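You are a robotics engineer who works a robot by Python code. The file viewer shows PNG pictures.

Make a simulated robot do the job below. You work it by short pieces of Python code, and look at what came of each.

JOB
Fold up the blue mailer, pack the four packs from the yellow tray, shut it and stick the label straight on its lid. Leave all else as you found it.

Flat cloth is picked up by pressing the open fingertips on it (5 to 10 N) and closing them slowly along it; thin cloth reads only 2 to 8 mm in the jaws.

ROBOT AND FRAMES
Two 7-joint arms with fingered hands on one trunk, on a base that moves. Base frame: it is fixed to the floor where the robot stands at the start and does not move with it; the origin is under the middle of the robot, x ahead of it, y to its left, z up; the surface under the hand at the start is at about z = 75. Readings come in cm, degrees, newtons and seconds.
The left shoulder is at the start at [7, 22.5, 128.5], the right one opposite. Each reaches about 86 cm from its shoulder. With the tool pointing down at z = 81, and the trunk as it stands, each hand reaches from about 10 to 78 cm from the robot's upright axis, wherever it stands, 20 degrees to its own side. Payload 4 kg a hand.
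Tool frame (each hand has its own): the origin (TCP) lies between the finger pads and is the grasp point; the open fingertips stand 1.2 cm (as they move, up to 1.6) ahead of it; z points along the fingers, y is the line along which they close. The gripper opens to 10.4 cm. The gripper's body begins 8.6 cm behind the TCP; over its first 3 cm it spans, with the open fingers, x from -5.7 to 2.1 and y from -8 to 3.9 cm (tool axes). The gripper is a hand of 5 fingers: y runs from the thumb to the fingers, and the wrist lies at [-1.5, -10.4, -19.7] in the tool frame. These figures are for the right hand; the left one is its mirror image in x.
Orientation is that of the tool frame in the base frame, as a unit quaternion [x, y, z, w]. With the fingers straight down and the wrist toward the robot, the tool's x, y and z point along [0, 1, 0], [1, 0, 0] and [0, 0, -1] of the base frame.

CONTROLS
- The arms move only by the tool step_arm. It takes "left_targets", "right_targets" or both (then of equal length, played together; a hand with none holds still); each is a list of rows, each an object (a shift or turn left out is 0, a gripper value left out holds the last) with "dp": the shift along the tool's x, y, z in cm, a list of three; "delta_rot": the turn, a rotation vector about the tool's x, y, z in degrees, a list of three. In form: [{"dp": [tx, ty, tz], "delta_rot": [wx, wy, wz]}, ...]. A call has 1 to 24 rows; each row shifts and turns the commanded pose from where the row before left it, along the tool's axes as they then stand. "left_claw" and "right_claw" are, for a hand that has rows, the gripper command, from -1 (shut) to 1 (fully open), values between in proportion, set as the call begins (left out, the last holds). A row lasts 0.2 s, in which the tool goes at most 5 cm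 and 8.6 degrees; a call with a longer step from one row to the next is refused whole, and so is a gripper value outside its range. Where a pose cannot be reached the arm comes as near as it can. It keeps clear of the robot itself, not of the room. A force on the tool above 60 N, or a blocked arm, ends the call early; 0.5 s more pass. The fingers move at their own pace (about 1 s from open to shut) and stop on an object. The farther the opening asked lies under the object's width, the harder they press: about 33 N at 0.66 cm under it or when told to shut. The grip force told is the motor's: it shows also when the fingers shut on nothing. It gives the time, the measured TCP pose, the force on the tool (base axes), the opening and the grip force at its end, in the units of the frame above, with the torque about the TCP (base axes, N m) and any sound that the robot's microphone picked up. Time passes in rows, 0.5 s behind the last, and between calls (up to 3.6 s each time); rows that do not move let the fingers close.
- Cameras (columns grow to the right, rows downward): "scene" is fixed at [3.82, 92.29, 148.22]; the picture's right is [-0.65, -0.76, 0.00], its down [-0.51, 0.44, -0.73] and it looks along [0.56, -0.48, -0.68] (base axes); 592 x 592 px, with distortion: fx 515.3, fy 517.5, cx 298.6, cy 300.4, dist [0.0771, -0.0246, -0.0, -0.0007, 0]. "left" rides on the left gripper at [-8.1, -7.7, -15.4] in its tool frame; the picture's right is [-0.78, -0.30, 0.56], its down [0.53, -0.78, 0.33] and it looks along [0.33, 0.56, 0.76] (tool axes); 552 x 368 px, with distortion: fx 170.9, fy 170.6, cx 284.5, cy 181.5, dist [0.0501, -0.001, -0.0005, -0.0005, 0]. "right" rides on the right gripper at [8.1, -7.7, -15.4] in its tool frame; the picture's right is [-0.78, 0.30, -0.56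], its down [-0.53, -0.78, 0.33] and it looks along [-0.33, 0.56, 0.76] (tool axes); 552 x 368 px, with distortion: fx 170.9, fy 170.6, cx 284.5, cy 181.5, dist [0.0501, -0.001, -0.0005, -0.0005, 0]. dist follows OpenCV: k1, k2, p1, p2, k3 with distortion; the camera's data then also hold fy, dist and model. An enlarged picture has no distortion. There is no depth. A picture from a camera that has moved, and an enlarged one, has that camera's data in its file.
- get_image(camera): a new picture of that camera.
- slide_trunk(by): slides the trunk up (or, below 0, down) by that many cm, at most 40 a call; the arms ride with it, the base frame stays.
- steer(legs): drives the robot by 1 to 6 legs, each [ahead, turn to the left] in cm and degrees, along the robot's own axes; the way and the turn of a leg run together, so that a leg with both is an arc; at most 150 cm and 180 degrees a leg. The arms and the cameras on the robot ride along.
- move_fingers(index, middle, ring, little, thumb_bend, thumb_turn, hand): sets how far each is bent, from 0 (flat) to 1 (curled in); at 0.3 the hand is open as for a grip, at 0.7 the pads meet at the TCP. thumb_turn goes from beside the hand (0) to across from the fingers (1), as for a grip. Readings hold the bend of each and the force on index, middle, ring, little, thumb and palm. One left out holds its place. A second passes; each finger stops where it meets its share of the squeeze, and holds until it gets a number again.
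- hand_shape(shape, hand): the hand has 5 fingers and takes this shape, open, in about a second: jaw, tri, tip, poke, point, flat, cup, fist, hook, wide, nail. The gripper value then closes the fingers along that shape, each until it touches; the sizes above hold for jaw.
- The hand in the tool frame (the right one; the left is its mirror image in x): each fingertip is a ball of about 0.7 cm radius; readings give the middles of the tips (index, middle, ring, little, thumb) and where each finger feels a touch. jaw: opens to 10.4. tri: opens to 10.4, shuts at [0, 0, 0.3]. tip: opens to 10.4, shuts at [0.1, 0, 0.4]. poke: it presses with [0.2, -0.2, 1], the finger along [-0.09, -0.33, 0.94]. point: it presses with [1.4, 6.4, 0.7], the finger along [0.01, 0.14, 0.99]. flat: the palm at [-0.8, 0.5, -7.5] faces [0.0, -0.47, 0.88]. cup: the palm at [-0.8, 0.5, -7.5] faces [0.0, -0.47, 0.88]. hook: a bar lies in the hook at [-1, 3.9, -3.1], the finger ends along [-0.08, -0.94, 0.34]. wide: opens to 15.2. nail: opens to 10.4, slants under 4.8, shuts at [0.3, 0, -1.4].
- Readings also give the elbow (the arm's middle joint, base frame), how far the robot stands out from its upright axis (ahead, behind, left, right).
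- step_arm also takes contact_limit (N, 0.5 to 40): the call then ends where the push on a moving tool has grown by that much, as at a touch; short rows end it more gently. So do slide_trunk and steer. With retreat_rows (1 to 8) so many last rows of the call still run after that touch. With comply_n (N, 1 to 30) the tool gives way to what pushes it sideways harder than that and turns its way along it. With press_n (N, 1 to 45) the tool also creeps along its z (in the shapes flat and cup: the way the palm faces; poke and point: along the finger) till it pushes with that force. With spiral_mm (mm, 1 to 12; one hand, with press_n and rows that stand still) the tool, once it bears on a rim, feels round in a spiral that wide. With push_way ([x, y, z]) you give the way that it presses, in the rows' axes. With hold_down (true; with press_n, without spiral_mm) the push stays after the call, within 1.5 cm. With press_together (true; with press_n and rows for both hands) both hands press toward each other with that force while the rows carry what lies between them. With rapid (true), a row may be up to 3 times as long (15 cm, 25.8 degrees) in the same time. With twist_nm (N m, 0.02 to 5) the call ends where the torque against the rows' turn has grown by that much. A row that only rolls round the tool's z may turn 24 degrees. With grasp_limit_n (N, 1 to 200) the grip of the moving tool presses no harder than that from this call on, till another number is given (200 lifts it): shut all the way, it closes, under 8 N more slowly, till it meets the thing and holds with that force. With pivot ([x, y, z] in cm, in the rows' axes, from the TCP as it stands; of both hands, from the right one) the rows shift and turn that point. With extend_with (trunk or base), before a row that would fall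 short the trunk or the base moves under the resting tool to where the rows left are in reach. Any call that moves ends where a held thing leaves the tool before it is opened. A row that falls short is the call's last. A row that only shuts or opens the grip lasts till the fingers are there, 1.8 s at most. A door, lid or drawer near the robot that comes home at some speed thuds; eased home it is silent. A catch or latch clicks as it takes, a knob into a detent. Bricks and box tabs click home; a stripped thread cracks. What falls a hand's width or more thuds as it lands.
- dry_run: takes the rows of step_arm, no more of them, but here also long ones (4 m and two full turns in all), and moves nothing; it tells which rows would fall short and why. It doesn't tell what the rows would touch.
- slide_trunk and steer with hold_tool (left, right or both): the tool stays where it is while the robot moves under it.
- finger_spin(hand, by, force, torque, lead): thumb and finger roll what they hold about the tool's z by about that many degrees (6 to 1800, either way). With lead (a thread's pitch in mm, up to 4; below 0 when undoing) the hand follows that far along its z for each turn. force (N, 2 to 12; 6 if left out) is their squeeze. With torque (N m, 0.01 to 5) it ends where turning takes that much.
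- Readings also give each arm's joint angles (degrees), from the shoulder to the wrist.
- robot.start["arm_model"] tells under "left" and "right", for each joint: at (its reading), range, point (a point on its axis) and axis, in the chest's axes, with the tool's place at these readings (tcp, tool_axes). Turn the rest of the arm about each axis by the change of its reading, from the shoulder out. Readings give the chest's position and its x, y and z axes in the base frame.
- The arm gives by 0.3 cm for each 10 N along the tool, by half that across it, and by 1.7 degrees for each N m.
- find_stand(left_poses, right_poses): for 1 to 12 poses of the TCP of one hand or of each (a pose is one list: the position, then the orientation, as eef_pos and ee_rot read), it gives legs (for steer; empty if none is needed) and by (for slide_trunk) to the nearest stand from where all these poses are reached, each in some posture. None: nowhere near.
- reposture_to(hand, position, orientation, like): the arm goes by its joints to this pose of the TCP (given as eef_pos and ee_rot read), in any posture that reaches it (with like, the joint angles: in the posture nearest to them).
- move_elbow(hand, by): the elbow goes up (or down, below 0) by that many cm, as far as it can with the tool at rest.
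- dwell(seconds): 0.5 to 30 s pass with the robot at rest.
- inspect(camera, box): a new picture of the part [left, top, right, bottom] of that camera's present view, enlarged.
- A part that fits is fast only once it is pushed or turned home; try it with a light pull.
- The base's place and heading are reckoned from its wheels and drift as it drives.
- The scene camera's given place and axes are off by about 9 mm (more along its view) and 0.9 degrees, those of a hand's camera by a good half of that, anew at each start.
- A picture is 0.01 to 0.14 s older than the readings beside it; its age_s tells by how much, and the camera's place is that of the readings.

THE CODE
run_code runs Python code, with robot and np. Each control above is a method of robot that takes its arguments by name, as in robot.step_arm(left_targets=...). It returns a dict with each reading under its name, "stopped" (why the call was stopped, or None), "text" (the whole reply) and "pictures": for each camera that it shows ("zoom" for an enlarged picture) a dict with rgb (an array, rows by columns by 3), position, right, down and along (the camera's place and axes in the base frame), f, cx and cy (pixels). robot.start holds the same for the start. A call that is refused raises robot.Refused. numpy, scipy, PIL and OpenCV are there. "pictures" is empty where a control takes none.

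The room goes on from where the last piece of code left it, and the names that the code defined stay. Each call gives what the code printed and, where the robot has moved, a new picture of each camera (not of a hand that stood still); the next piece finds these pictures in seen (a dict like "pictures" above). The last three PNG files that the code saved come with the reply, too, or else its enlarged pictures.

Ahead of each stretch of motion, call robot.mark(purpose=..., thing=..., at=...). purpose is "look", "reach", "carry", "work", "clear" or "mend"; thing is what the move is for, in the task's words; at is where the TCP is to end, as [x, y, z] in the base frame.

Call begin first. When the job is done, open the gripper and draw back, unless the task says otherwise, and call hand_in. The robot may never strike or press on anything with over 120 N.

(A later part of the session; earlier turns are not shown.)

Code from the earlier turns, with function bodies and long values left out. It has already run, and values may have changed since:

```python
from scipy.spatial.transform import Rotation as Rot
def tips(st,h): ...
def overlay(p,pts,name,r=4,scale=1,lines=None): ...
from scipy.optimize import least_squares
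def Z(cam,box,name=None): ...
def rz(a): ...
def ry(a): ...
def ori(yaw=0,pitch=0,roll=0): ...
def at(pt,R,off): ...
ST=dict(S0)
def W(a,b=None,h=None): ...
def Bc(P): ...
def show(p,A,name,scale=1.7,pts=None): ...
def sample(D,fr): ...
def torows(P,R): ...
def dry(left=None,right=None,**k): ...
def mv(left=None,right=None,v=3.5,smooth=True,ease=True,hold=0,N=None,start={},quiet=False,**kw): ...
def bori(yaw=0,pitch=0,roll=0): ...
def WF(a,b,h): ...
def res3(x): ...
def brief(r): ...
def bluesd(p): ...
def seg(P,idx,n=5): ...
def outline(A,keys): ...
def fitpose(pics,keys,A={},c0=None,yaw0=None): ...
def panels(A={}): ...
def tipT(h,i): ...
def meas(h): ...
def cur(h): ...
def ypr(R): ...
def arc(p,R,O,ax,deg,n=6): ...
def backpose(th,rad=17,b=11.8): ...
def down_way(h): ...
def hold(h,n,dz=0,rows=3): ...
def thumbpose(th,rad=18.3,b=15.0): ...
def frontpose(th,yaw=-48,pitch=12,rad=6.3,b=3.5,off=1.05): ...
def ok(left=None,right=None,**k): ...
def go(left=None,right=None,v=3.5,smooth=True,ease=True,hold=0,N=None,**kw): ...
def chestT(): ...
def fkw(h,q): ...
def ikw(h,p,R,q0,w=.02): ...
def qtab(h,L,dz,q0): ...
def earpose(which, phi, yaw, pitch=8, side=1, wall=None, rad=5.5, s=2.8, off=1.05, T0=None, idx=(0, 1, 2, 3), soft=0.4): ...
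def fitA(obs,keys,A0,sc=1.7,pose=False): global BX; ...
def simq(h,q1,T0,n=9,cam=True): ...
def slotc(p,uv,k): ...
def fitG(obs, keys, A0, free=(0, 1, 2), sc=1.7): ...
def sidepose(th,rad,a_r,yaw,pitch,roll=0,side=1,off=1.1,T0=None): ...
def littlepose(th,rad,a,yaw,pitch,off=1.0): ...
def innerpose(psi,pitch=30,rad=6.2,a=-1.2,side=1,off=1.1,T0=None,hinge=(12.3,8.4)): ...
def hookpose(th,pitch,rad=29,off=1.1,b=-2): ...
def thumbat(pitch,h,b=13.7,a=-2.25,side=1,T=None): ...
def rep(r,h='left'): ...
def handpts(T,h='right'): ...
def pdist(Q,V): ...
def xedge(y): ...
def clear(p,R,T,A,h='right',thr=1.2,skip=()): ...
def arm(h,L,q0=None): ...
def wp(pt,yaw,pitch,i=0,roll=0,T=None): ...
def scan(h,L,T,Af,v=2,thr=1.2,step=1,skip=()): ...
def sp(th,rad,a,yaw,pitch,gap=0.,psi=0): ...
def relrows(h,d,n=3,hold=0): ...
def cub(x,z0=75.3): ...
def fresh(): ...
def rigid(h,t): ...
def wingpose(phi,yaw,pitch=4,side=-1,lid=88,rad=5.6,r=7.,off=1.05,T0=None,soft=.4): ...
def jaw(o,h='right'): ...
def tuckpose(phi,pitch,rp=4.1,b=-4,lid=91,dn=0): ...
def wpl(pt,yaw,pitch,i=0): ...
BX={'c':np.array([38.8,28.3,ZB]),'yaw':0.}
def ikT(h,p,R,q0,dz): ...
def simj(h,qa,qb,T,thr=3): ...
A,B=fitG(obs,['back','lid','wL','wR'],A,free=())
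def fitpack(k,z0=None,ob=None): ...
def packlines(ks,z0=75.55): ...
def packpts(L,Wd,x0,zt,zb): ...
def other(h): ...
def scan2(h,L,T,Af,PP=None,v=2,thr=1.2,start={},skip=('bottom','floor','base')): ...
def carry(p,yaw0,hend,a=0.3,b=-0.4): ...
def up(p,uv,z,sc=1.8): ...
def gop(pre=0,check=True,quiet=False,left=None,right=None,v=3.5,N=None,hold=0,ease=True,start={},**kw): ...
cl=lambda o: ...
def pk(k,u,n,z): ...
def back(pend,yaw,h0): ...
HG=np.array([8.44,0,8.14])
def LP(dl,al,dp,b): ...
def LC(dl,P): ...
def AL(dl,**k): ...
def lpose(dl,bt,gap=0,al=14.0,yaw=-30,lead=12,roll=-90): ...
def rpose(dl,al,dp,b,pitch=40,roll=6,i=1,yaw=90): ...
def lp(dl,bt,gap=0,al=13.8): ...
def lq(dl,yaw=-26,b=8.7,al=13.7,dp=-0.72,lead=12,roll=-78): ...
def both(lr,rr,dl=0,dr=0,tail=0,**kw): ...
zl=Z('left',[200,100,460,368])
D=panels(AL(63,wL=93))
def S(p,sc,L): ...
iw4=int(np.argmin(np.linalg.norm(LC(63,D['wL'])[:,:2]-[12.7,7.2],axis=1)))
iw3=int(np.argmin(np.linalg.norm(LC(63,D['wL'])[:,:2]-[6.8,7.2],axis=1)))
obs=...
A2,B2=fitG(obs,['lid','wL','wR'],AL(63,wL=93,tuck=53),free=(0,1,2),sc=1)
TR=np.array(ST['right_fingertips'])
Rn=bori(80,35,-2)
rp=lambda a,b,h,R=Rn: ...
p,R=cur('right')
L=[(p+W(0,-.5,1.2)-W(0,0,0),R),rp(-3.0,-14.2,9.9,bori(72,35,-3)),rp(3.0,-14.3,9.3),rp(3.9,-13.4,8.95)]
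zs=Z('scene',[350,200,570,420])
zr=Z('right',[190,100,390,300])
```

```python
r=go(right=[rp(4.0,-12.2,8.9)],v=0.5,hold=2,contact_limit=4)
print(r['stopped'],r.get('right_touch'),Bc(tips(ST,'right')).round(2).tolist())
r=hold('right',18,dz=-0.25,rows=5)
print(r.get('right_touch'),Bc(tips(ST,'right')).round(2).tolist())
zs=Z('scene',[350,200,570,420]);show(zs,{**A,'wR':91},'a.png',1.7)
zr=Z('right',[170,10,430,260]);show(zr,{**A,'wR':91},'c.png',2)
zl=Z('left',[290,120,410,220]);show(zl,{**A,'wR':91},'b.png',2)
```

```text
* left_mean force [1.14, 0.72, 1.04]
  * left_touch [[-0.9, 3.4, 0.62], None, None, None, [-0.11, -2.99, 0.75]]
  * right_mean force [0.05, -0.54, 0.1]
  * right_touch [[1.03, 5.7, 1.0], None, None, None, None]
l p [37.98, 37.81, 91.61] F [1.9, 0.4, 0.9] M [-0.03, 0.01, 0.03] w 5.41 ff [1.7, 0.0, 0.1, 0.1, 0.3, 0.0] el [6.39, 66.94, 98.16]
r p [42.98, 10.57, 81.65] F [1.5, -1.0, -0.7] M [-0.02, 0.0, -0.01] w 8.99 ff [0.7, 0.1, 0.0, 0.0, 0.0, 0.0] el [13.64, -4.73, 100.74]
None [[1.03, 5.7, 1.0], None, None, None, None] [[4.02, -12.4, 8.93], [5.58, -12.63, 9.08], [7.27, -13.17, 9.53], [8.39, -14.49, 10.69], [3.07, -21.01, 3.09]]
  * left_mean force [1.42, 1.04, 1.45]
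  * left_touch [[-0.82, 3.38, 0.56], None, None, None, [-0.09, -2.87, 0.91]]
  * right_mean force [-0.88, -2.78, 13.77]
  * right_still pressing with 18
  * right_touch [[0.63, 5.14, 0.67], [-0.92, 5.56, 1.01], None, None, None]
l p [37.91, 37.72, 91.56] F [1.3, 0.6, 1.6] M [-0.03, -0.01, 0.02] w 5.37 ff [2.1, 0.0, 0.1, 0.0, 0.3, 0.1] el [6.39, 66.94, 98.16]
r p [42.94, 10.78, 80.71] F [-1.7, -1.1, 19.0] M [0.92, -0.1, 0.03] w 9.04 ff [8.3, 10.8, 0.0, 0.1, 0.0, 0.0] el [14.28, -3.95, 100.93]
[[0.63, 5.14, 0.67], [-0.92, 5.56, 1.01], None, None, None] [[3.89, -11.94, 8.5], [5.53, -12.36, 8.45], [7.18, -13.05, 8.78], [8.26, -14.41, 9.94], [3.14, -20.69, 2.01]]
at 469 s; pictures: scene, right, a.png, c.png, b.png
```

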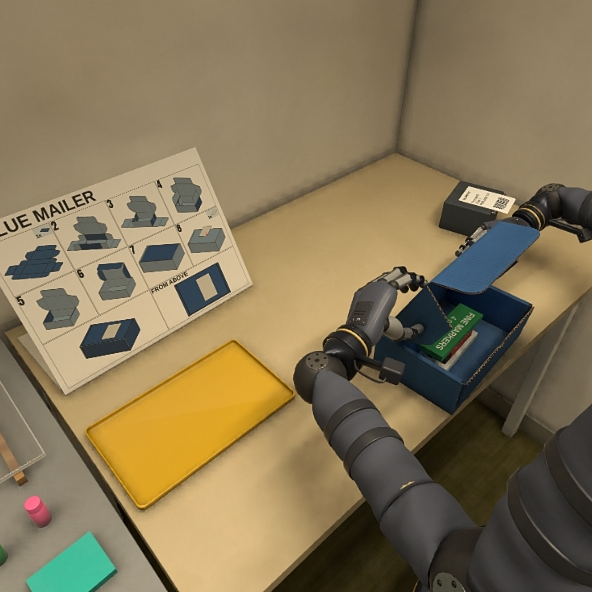

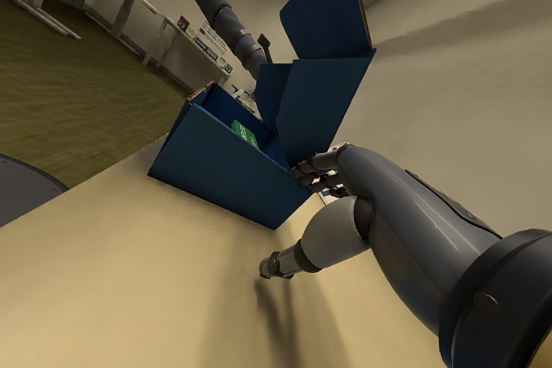

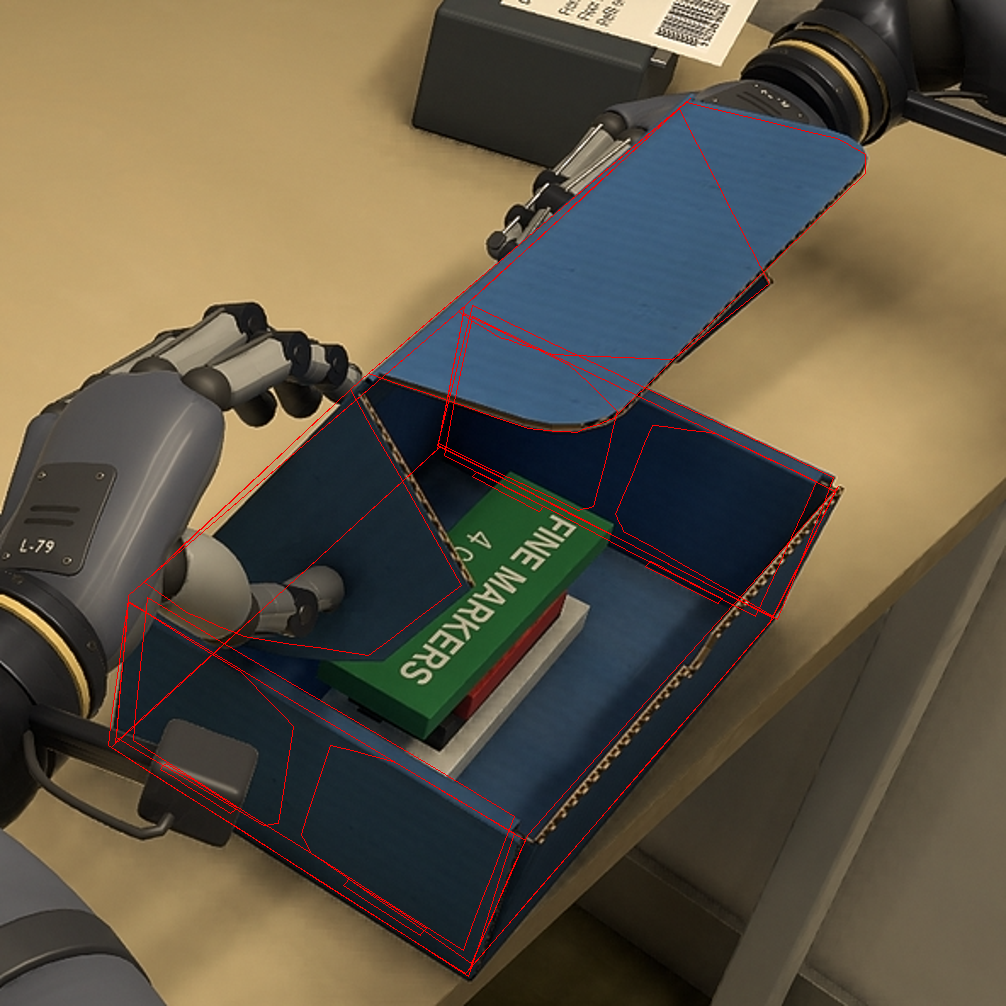

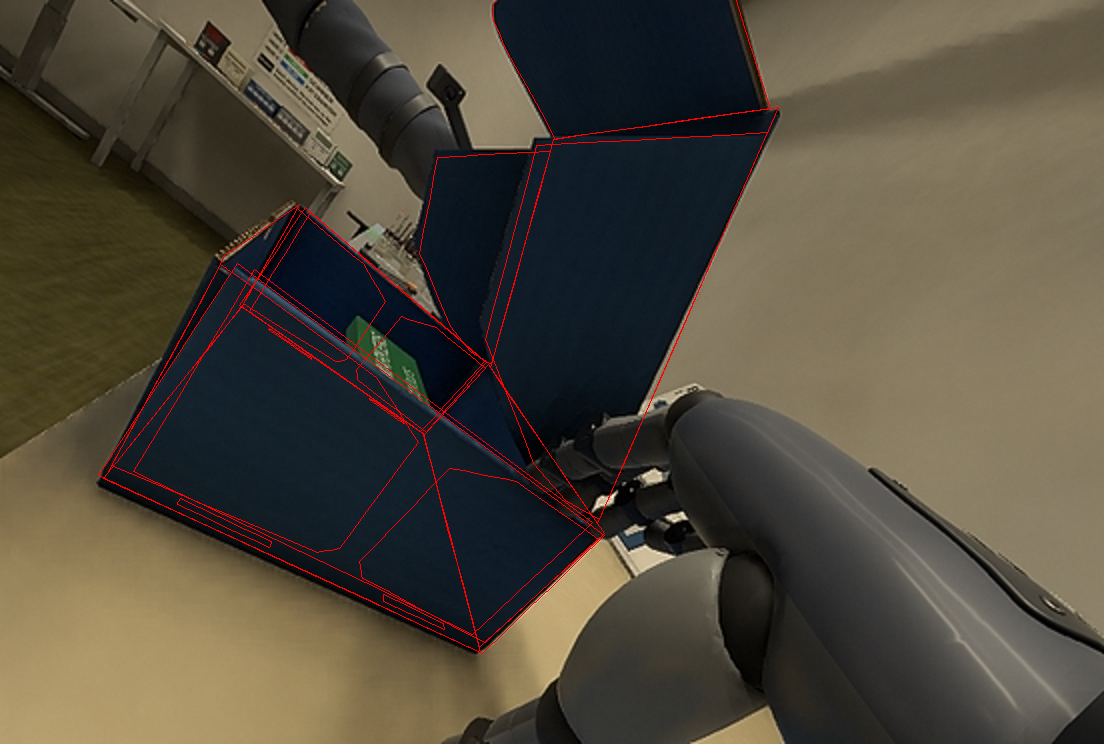

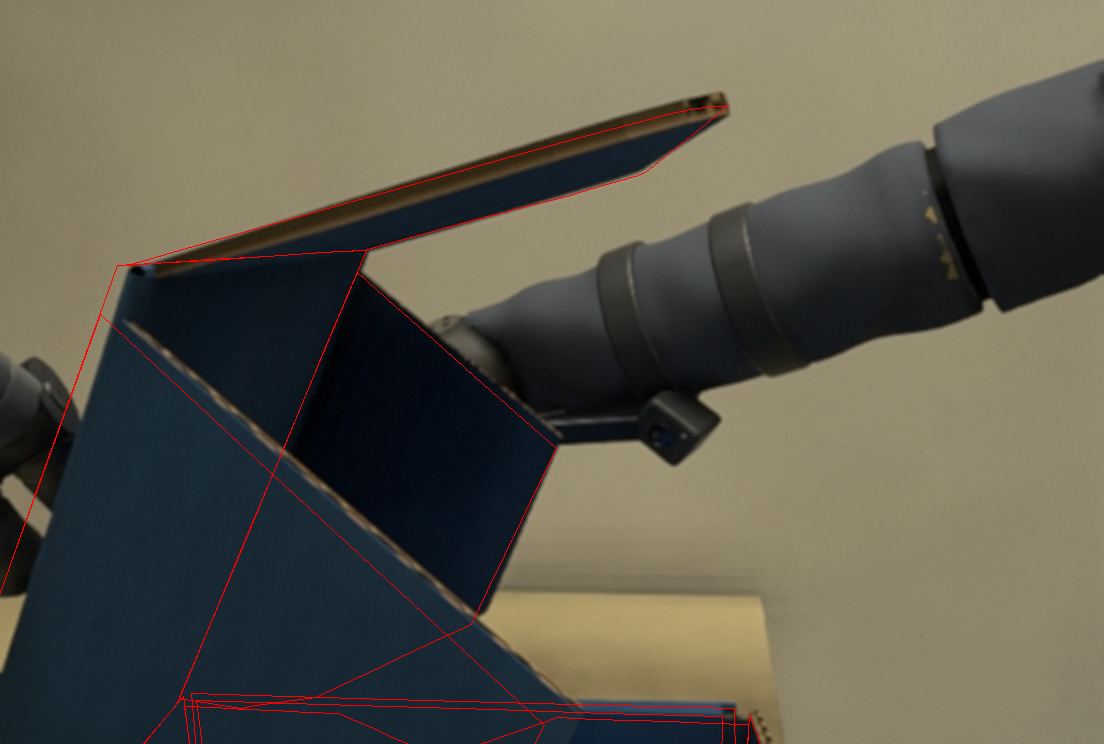

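```python
BX['c']=BX['c']+[-0.14,-0.05,0];BX['yaw']+=0.3
bax=lambda:rz(BX['yaw'])@[0,1.,0]
p,R=cur('left')
L=arc(p,R,W(HG),bax(),-12,3)
robot.mark(purpose='work',thing='mailer lid',at=[float(x) for x in L[-1][0]])
r=go(left=L,v=0.9,hold=3,contact_limit=3.5)
print(r['stopped'],LC(51.5,Bc(tips(ST,'left'))).round(2).tolist())
A.update(AL(51.5,wR=89,wL=91))
zs=Z('scene',[350,200,570,420]);show(zs,A,'a.png',1.7)
zr=Z('right',[170,10,430,260]);show(zr,A,'c.png',2)
zl=Z('left',[200,100,460,368]);show(zl,A,'b.png',2)
```

```text
* left_mean force [0.85, -0.17, 2.37]
  * left_touch [[-0.91, 3.5, 0.66], None, None, None, [-0.05, -2.92, 0.83]]
  * right_mean force [-1.24, 1.53, 19.25]
  * right_still pressing with 18
  * right_touch [[0.6, 4.95, 0.69], [-0.95, 5.2, 1.17], None, None, None]
l p [36.3, 37.62, 90.19] F [1.3, -0.3, 1.7] M [-0.09, 0.04, 0.02] w 5.43 ff [2.1, 0.0, 0.1, 0.0, 0.3, 0.1] el [4.79, 66.33, 97.68]
r p [42.96, 10.71, 80.98] F [-1.6, 0.8, 17.5] M [0.77, -0.07, 0.04] w 8.88 ff [9.4, 9.9, 0.0, 0.1, 0.0, 0.0] el [14.28, -3.95, 100.93]
None [[12.15, -0.63, 8.39], [10.41, -1.2, 8.94], [8.95, -2.0, 9.23], [8.24, -3.47, 10.44], [8.38, 4.17, 12.43]]
at 472 s; pictures: scene, left, a.png, c.png, b.png
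```

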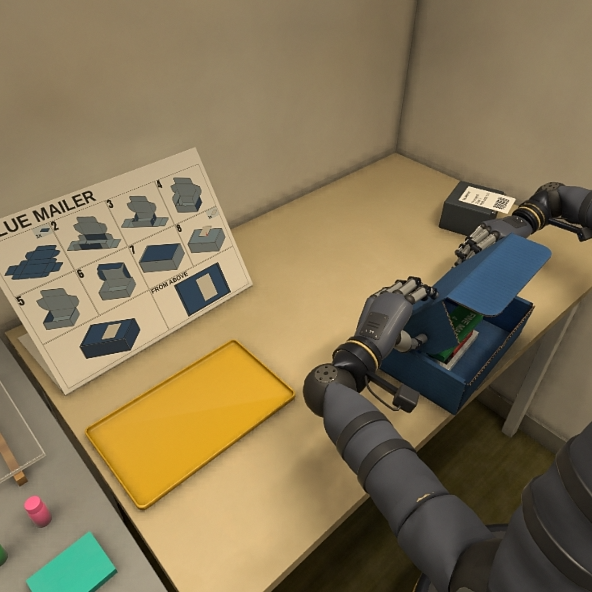

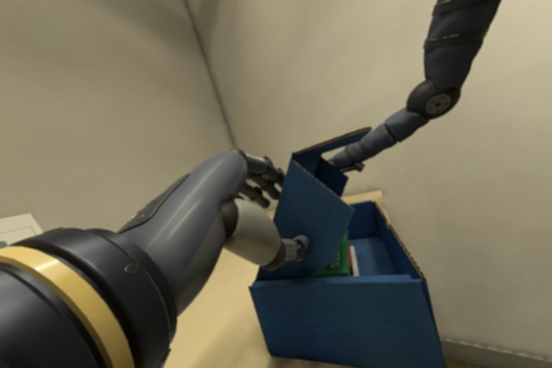

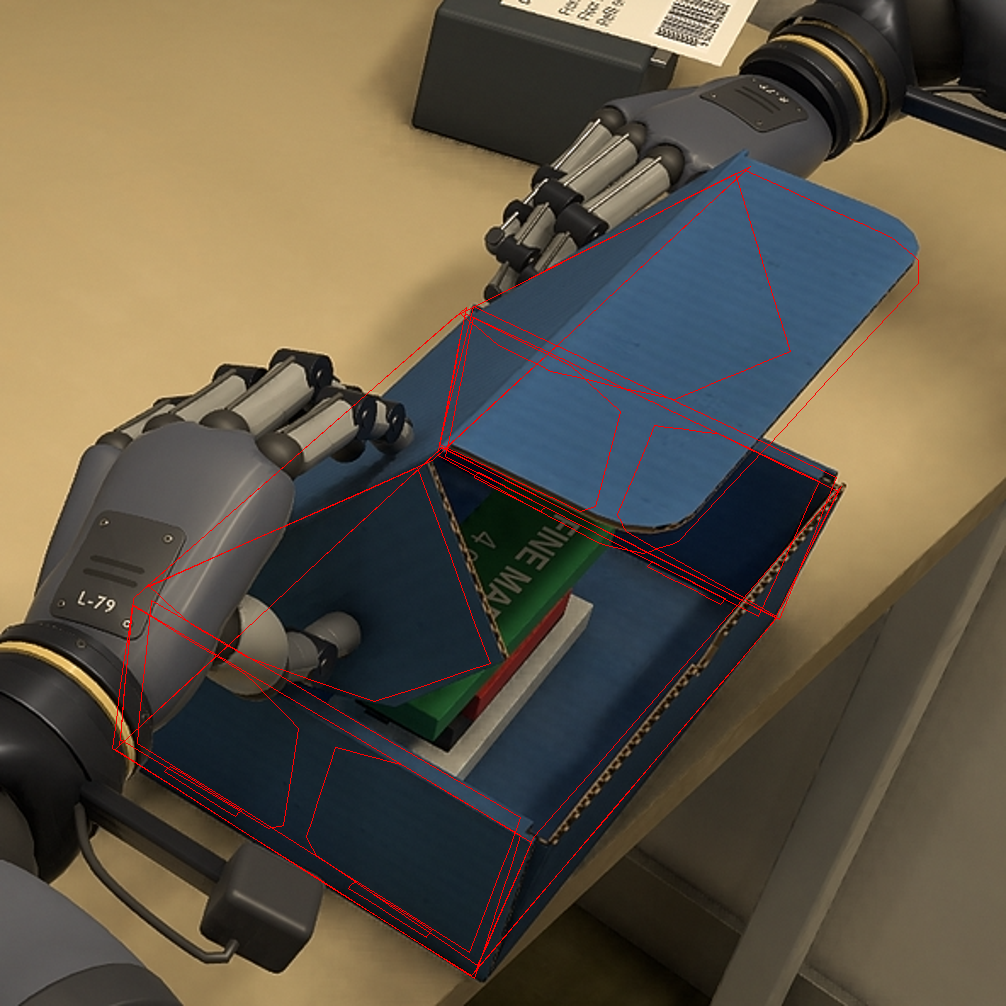

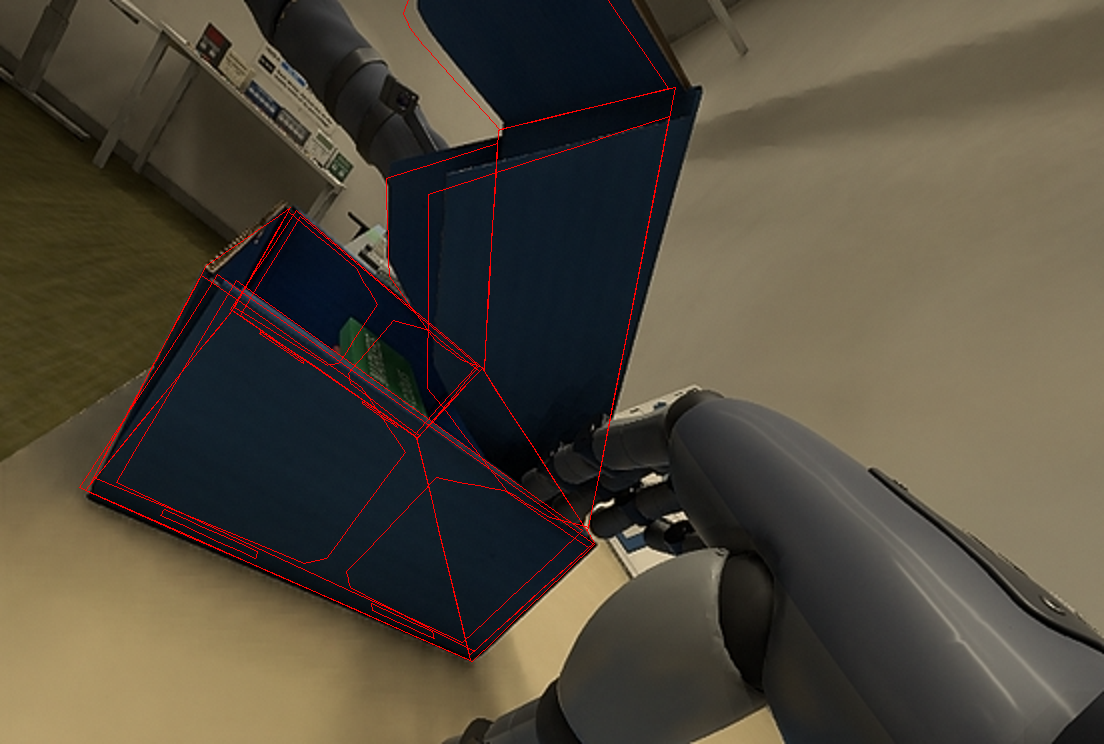

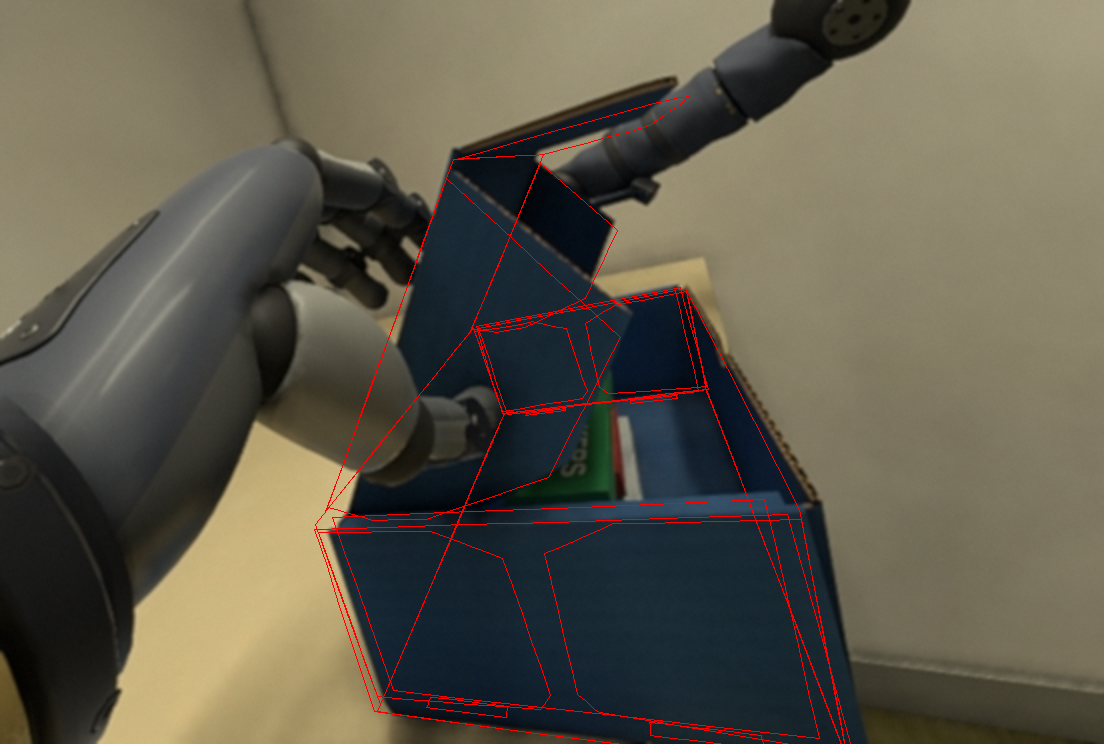

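```python
obs=S(zs,1.7,[((547,842),'front',2),((843,485),'front',3),((744,152),'lid',3),((440,446),'lid',2),((507,656),'wL',iw4),((916,260),'tuck',5)])
obs+=S(zl,2,[((818,502),'front',2),((688,286),'front',3),((452,150),'lid',2),((630,315),'wL',iw4),((615,222),'wR',4)])
obs+=S(zr,2,[((287,202),'front',2),((208,270),'front',3),((92,495),'front',0),((700,88),'lid',3),((447,173),'wR',4),((390,160),'wL',iw4)])
A2,B2=fitG(obs,['lid','wL','wR','tuck','front'],A,free=(0,1,2),sc=1)
A.update(A2);BX.update(B2);dl=180-A['lid']-A['back'];print(dl)
print('left',LC(dl,Bc(tips(ST,'left'))).round(2).tolist());print('right',Bc(tips(ST,'right')).round(2).tolist())
p,R=meas('left');Q=(rz(BX['yaw'])@ry(-(90-dl))).T@R
def f(x): return Rot.from_matrix((ry(-x[0])@ori(x[1],0,x[2])).T@Q).as_rotvec()
print('lead,yaw,roll',least_squares(f,[20,-30,-78]).x)
show(zs,A,'a.png',1.7);show(zl,A,'b.png',2)
```

```text
{'lid': 38.0, 'wL': 90.1, 'wR': 92.7, 'tuck': 55.4, 'front': 87.8} {'c': array([36.51, 26.64, 75.3 ]), 'yaw': np.float64(9.253531808886471)} roll,pitch,z [0. 0. 0.] res [ 2.4 -0.9 -0.7 -1.8 -1.3 -1.2 -1.3  2.1 -0.9 -0.7 -0.4 -0.2 -0.5  0.1 -2.   0.6 -0.4 -2.2 -1.2 -0.2 -1.   0.7 -2.1 -0.2 -0.1 -0.2 -4.8 -3.5 -1.  -0.  -0.5
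  3.1 -1.4  2.4]
54.33278892697275
left [[11.81, -0.52, 8.39], [10.1, -1.19, 8.91], [8.67, -2.07, 9.16], [8.02, -3.59, 10.34], [7.75, 4.01, 12.47]]
right [[4.1, -12.38, 8.42], [5.8, -12.83, 8.43], [7.33, -13.25, 9.05], [8.38, -14.64, 10.21], [3.08, -20.78, 2.28]]
lead,yaw,roll [ 36.25 -32.45 -89.34]
at 472 s; pictures: a.png, b.png
```

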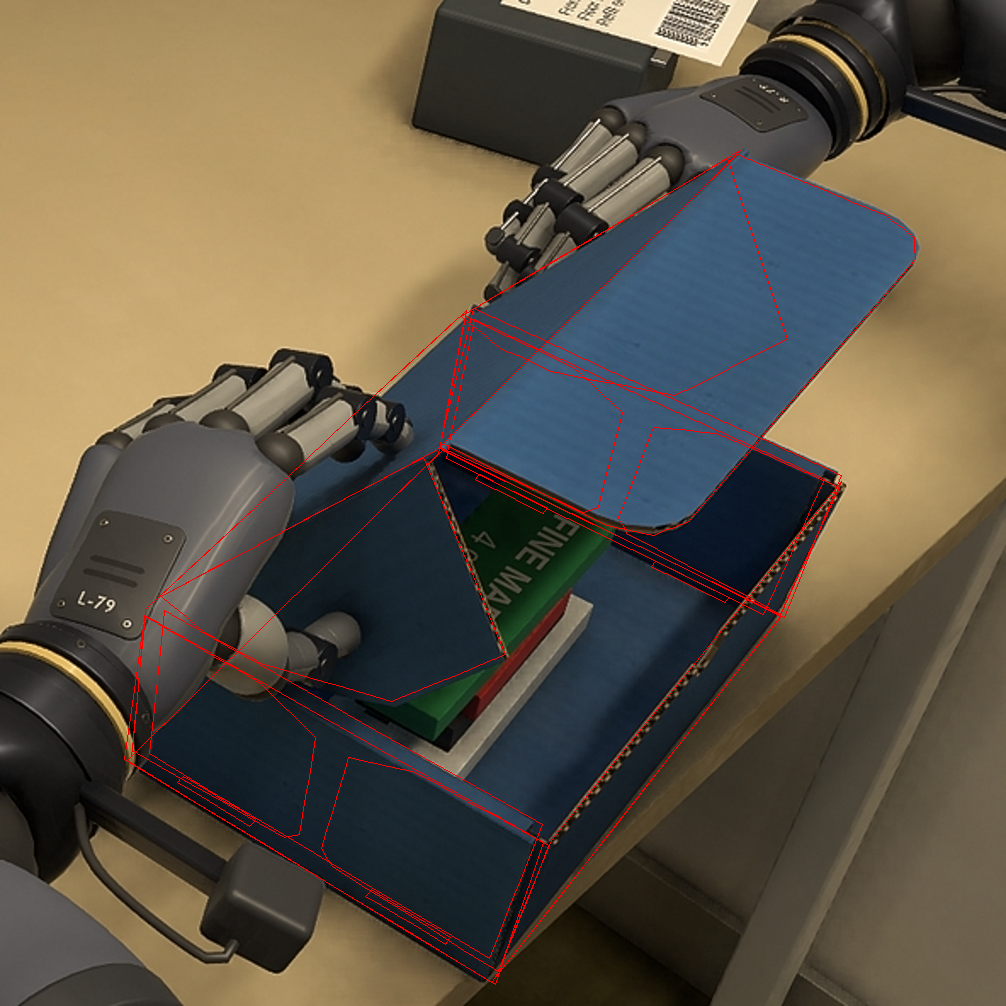

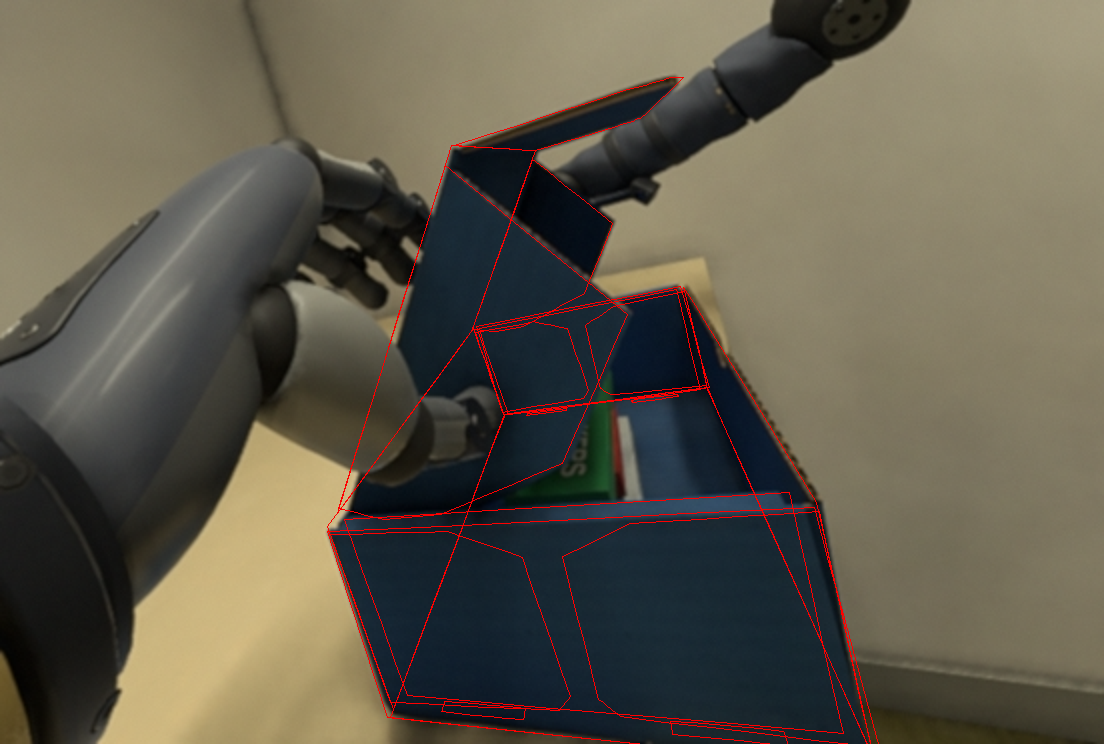

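```python
TL2=np.array(ST['left_fingertips'])
def lq(dl,yaw=-55,lead=22,roll=-80,b=8.4,al=11.9,dp=-0.55):
    R=rz(BX['yaw'])@ry(-(90-dl)-lead)@ori(yaw,0,roll)
    return at(W(LP(dl,al,dp,b)),R,TL2[0]),R
L=[lq(50,-32.5,35,-89,al=11.85),lq(45.5,-34,33,-88),lq(41,-45,27,-84),lq(36)]
arm('left',L+[lq(25),lq(0)])
for (p,R),d in zip(L+[lq(25),lq(0)],(50,45.5,41,36,25,0)): print(d,Bc(p+R@TL2[4]).round(1),Bc(p+R@[-8.1,-7.7,-15.4]).round(1),clear(p,R,TL2,AL(d,tuck=55 if d>30 else 95),'left',1.0,skip=('lid',)))
robot.mark(purpose='work',thing='mailer lid',at=[float(x) for x in L[-1][0]])
r=go(left=L,v=1.8,hold=3,contact_limit=4)
print(r['stopped'],LC(36,Bc(tips(ST,'left'))).round(2).tolist())
A.update(AL(36,wR=90,wL=90))
zs=Z('scene',[350,200,570,420]);show(zs,A,'a.png',1.7)
zr=Z('right',[170,10,430,260]);show(zr,A,'c.png',2)
zl=Z('left',[200,100,460,368]);show(zl,A,'b.png',2)
```

```text
q [  0  19 -17  87 117 -66 -86] e 0.0 el [ 4. 66. 97.] wr [34. 60. 91.]
  q [ -1  20 -17  89 115 -65 -88] e 0.0 el [ 3. 66. 97.] wr [33. 60. 91.]
  q [ -2  25 -20  99 104 -58 -77] e 0.0 el [ 3. 69. 98.] wr [32. 59. 96.]
  q [ -1  29 -23 107  90 -55 -66] e 0.0 el [ 3. 71. 99.] wr [31. 58. 99.]
  q [ -7  28 -22 108  89 -50 -80] e 0.0 el [ 0. 70. 99.] wr [28. 57. 97.]
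  q [ -16   20  -18  102   95  -46 -122] e 0.0 el [-5. 66. 98.] wr [24. 57. 91.]
50 [ 0.3 12.5 11.6] [-6.6 27.9 18.2] {'wL': ('th', 0.1)}
45.5 [-0.2 12.7 11.1] [-7.6 27.8 17.8] {'wL': ('th', 0.3)}
41 [-0.8 13.7 11.4] [-8.5 27.2 20.8] {}
36 [-1.3 14.5 11.6] [-9.5 26.1 22.9] {}
25 [-1.8 14.5  9.7] [-12.   26.1  19.2] {}
0 [-1.5 14.5  5.2] [-14.7  26.1   9.5] {}
  * left_mean force [1.15, -0.84, 1.97]
  * left_touch [[-0.91, 3.82, 0.84], None, None, None, None]
  * right_mean force [0.28, 0.22, 17.54]
  * right_still pressing with 18
  * right_touch [[0.7, 5.02, 0.75], [-0.72, 5.37, 1.01], None, None, None]
l p [33.74, 38.3, 88.96] F [1.2, -1.3, 1.8] M [-0.06, 0.03, 0.01] w 6.36 ff [2.3, 0.0, 0.0, 0.0, 0.1, 0.1] el [3.46, 71.72, 99.85]
r p [42.92, 10.63, 80.95] F [-0.5, 0.0, 17.4] M [0.82, -0.08, -0.03] w 8.91 ff [9.5, 9.8, 0.0, 0.0, 0.1, 0.0] el [14.08, -3.78, 100.68]
None [[11.92, -0.54, 8.42], [10.51, -1.43, 8.72], [9.17, -2.44, 9.02], [8.52, -4.25, 9.61], [9.78, 3.33, 15.09]]
at 476 s; pictures: scene, left, a.png, c.png, b.png
```

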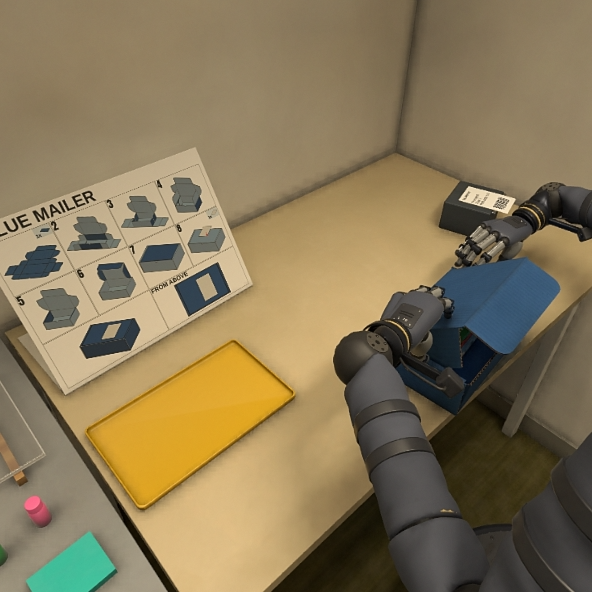

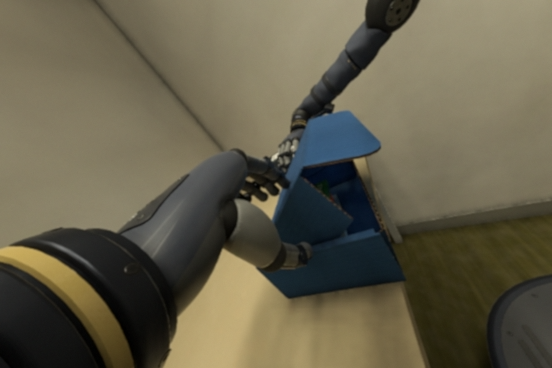

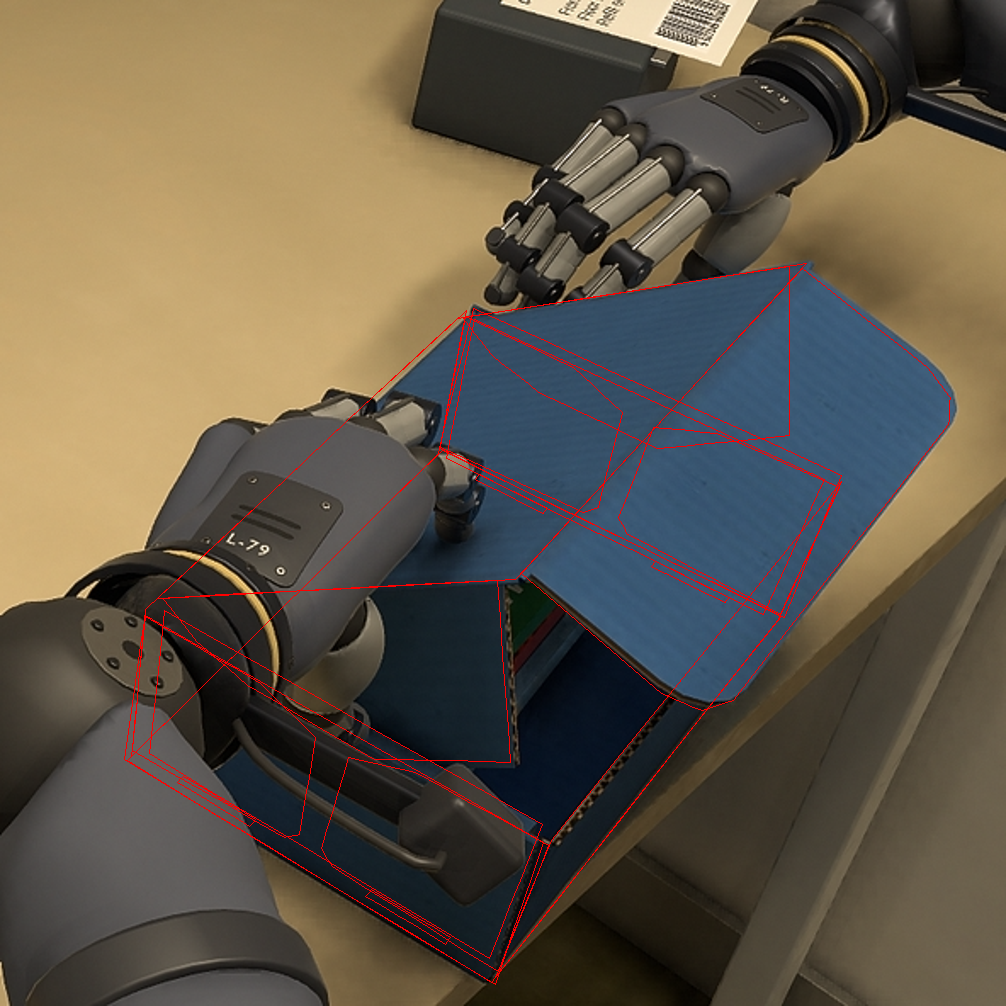

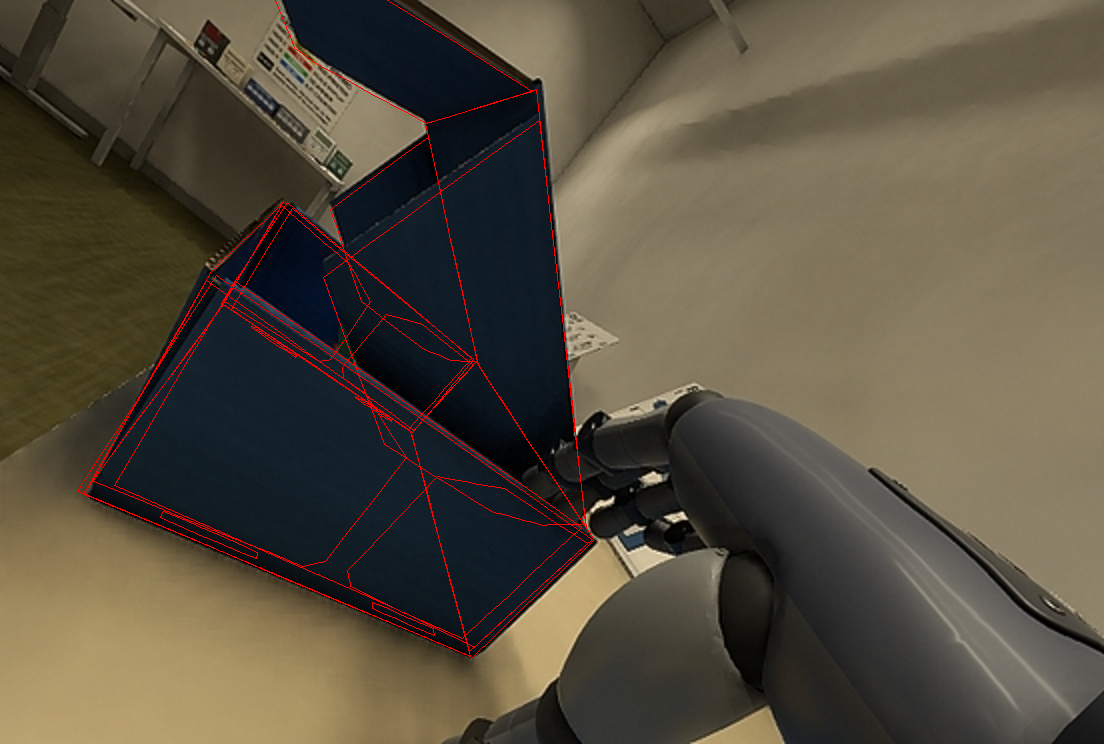

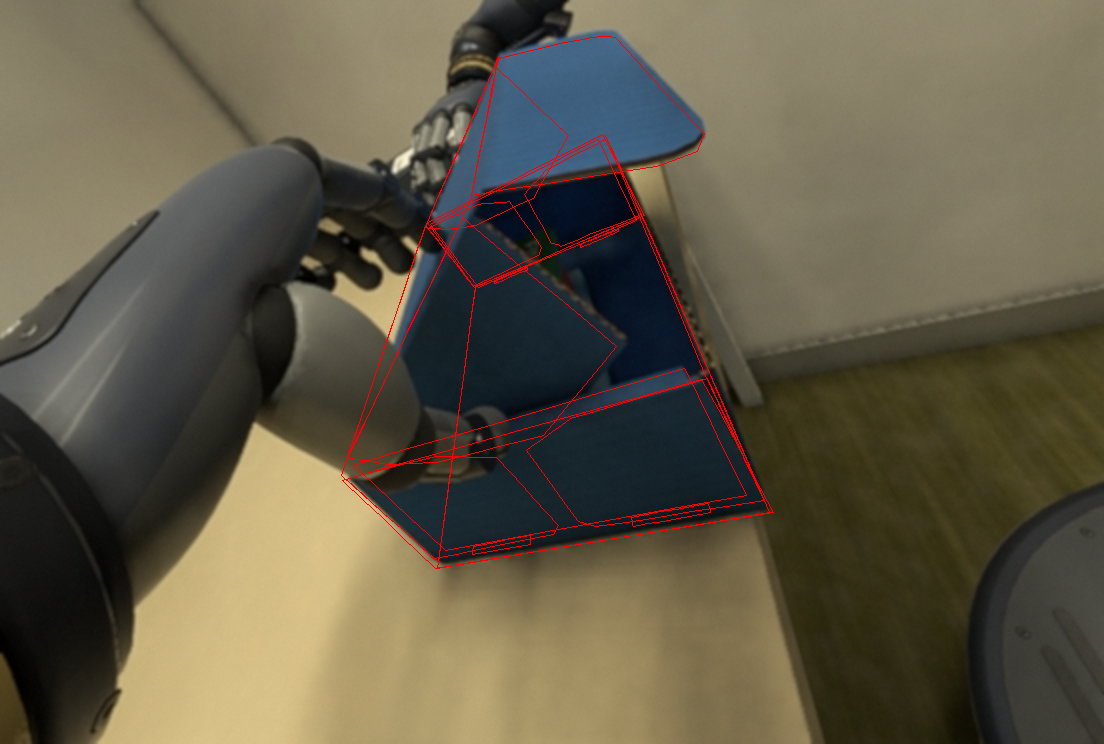

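```python
TR=np.array(ST['right_fingertips']);HPr,HNr=handpts(TR,'right')
def tk(dl,tau,yaw,pitch,roll=0,s=5.2,b=1.0,gap=0,T=None):
    T=TR if T is None else T
    K=LP(dl,15.96,0.1,0);t=np.radians(dl-tau);d=np.array([-np.cos(t),0,np.sin(t)]);n=np.array([np.sin(t),0,np.cos(t)])
    Q=T[:4]@ori(yaw,pitch,roll).T;q=Q@n;w=np.exp(-(q-q.min())/.25);w/=w.sum()
    c=K+d*(s-w@(Q@d))+n*(0.85+gap-q.min())+[0,b-w@Q[:,1],0]
    return W(c),bori(yaw,pitch,roll)
for yaw,pitch,roll in[(55,40,-10),(40,40,-10),(25,35,-5),(40,30,-10)]:
    print(yaw,pitch,roll);L=[tk(36,55,yaw,pitch,roll),tk(30,106,yaw,pitch,roll)]
    arm('right',[rp(-5,-17,14,bori(70,35,-5))]+L)
    for (p,R),(d,t) in zip(L,[(36,55),(30,106)]): print('   ',Bc(p+TR@R.T).round(1).tolist(),Bc(p+R@[8.1,-7.7,-15.4]).round(1),clear(p,R,TR,AL(d,tuck=t),'right',1.5))
```

```text
55 40 -10
  q [-12  32  16  88 106 -86 -98] e 0.0 el [  0.  -7. 101.] wr [ 30. -15.  97.]
  q [-43   3  10 124  89 -60 -99] e 0.0 el [-17.   8. 103.] wr [13.  5. 97.]
  q [ -38    0    7  111   90  -59 -110] e 0.0 el [-15.  10. 101.] wr [14.  7. 91.]
    [[-10.9, 2.0, 16.4], [-9.6, 1.0, 16.6], [-8.6, -0.3, 17.3], [-8.5, -2.0, 18.5], [-15.2, -5.0, 9.8]] [-30.2  -7.7  19. ] {'tuck': ('f1', -0.1)}
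    [[-9.9, 3.9, 9.9], [-8.6, 2.8, 10.2], [-7.6, 1.6, 10.8], [-7.5, -0.2, 12.0], [-14.2, -3.1, 3.4]] [-29.2  -5.9  12.6] {'front': ('f1', 1.1), 'tuck': ('f2', -0.0)}
40 40 -10
  q [-12  32  16  88 106 -86 -98] e 0.0 el [  0.  -7. 101.] wr [ 30. -15.  97.]
  q [ -51   -8    9  127   87  -50 -106] e 0.0 el [-21.  14. 107.] wr [ 9.  9. 97.]
  q [ -45  -11    7  114   90  -50 -116] e 0.0 el [-18.  16. 104.] wr [10. 11. 91.]
    [[-10.5, 2.0, 16.4], [-9.5, 0.7, 16.6], [-8.8, -0.8, 17.3], [-9.1, -2.5, 18.5], [-16.4, -3.6, 9.9]] [-31.6  -2.4  19.1] {'tuck': ('f1', -0.1)}
    [[-9.2, 3.8, 10.3], [-8.2, 2.4, 10.5], [-7.5, 1.0, 11.2], [-7.8, -0.7, 12.4], [-15.1, -1.9, 3.8]] [-30.3  -0.6  13. ] {'front': ('f0', 1.4), 'tuck': ('f2', -0.0)}
25 35 -5
  q [-12  32  16  88 106 -86 -98] e 0.0 el [  0.  -7. 101.] wr [ 30. -15.  97.]
  q [ -58  -19    5  133   75  -43 -100] e 0.0 el [-22.  20. 110.] wr [ 6. 13. 99.]
  q [ -51  -19    5  120   80  -40 -109] e 0.0 el [-20.  21. 108.] wr [ 7. 15. 94.]
    [[-10.2, 2.2, 16.5], [-9.6, 0.6, 16.6], [-9.1, -0.9, 17.2], [-9.7, -2.6, 18.4], [-17.9, -2.0, 10.6]] [-31.4   2.1  21.5] {'tuck': ('f1', -0.1)}
    [[-8.6, 3.7, 10.6], [-7.9, 2.2, 10.7], [-7.5, 0.6, 11.3], [-8.0, -1.0, 12.6], [-16.2, -0.4, 4.8]] [-29.7   3.7  15.6] {'tuck': ('f2', -0.0)}
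40 30 -10
  q [-12  32  16  88 106 -86 -98] e 0.0 el [  0.  -7. 101.] wr [ 30. -15.  97.]
  q [-51 -12   8 136  66 -54 -91] e 0.0 el [-21.  17. 107.] wr [  9.  10. 101.]
  q [ -47  -13    6  123   69  -49 -100] e 0.0 el [-19.  17. 105.] wr [10. 12. 95.]
    [[-10.5, 2.0, 16.4], [-9.5, 0.6, 16.6], [-8.7, -0.7, 17.4], [-8.8, -2.3, 18.8], [-17.1, -4.3, 11.4]] [-31.   -2.   22.3] {'tuck': ('f1', -0.1)}
    [[-9.3, 3.8, 10.1], [-8.3, 2.4, 10.4], [-7.5, 1.1, 11.1], [-7.7, -0.5, 12.5], [-16.0, -2.5, 5.1]] [-29.8  -0.1  16. ] {'front': ('f0', 1.3), 'tuck': ('f2', -0.0)}
at 476 s; pictures: none, as the robot has not moved
```

```python
YW,PT,RL=58,38,-10
tq=lambda dl,tau,**k:tk(dl,tau,YW,PT,RL,**k)
p,R=cur('right')
L=[rp(3.6,-13.6,9.8),rp(-3.5,-16,15.0,bori(72,36,-5)),rp(-10.0,-11,19.2,bori(63,37,-8)),tq(36,55,gap=1.8,b=-1.5),tq(36,55,gap=0.6)]
scan2('right',L,TR,A,thr=1.2,v=1.5,skip=('floor','efR','ebR'))
robot.mark(purpose='reach',thing='mailer tuck flap',at=[float(x) for x in L[-1][0]])
r=go(right=L,v=3.0,hold=2)
print(Bc(tips(ST,'right')).round(2).tolist(),ST['right_joint angles'])
zs=Z('scene',[350,200,570,420]);show(zs,A,'a.png',1.7)
zr=Z('right',[150,60,450,300]);show(zr,A,'c.png',2)
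zl=Z('left',[200,100,460,368]);show(zl,A,'b.png',2)
```

```text
0 / 26 [  3.8 -16.8   4.7] {'back': ('f2', 0.6), 'lid': ('f1', 0.9), 'wR': ('f0', 0.0), 'oR': ('f1', -0.8), 'iR': ('f0', -0.4), 'table': ('th', 0.9)}
1 / 26 [  3.7 -17.1   5.2] {'back': ('f2', 0.8), 'lid': ('f1', 1.0), 'wR': ('f0', 0.3), 'oR': ('f0', -0.8), 'iR': ('f0', -0.1)}
2 / 26 [  3.5 -17.6   6.3] {'wR': ('f0', 0.8), 'oR': ('f0', 0.1), 'iR': ('f0', 0.6)}
25 / 26 [-13.2  -2.5  14.4] {'tuck': ('f1', 0.8)}
26 / 26 [-13.1  -2.   14.1] {'tuck': ('f1', 0.5)}
  * left_mean force [0.69, 0.42, 0.88]
  * left_touch [[-0.86, 3.73, 0.73], None, None, None, None]
  * right_mean force [-0.09, 0.04, -0.11]
l p [33.93, 38.26, 88.79] F [1.1, 0.9, 0.8] M [0.0, 0.02, 0.04] w 6.31 ff [1.4, 0.0, 0.1, 0.1, 0.0, 0.1] el [3.46, 71.72, 99.85]
r p [23.82, 22.77, 89.54] F [-0.5, -0.4, -0.7] M [0.03, -0.02, -0.03] w 8.94 ff [0.1, 0.0, 0.1, 0.1, 0.1, 0.1] el [-16.4, 2.73, 103.63]
[[-11.18, 2.17, 17.01], [-9.82, 1.16, 17.22], [-8.72, 0.0, 17.9], [-8.47, -1.66, 19.14], [-15.27, -5.23, 10.8]] [-42.8, 12.3, 5.7, 127.2, 88.1, -54.0, -93.4]
at 479 s; pictures: scene, right, a.png, c.png, b.png
```

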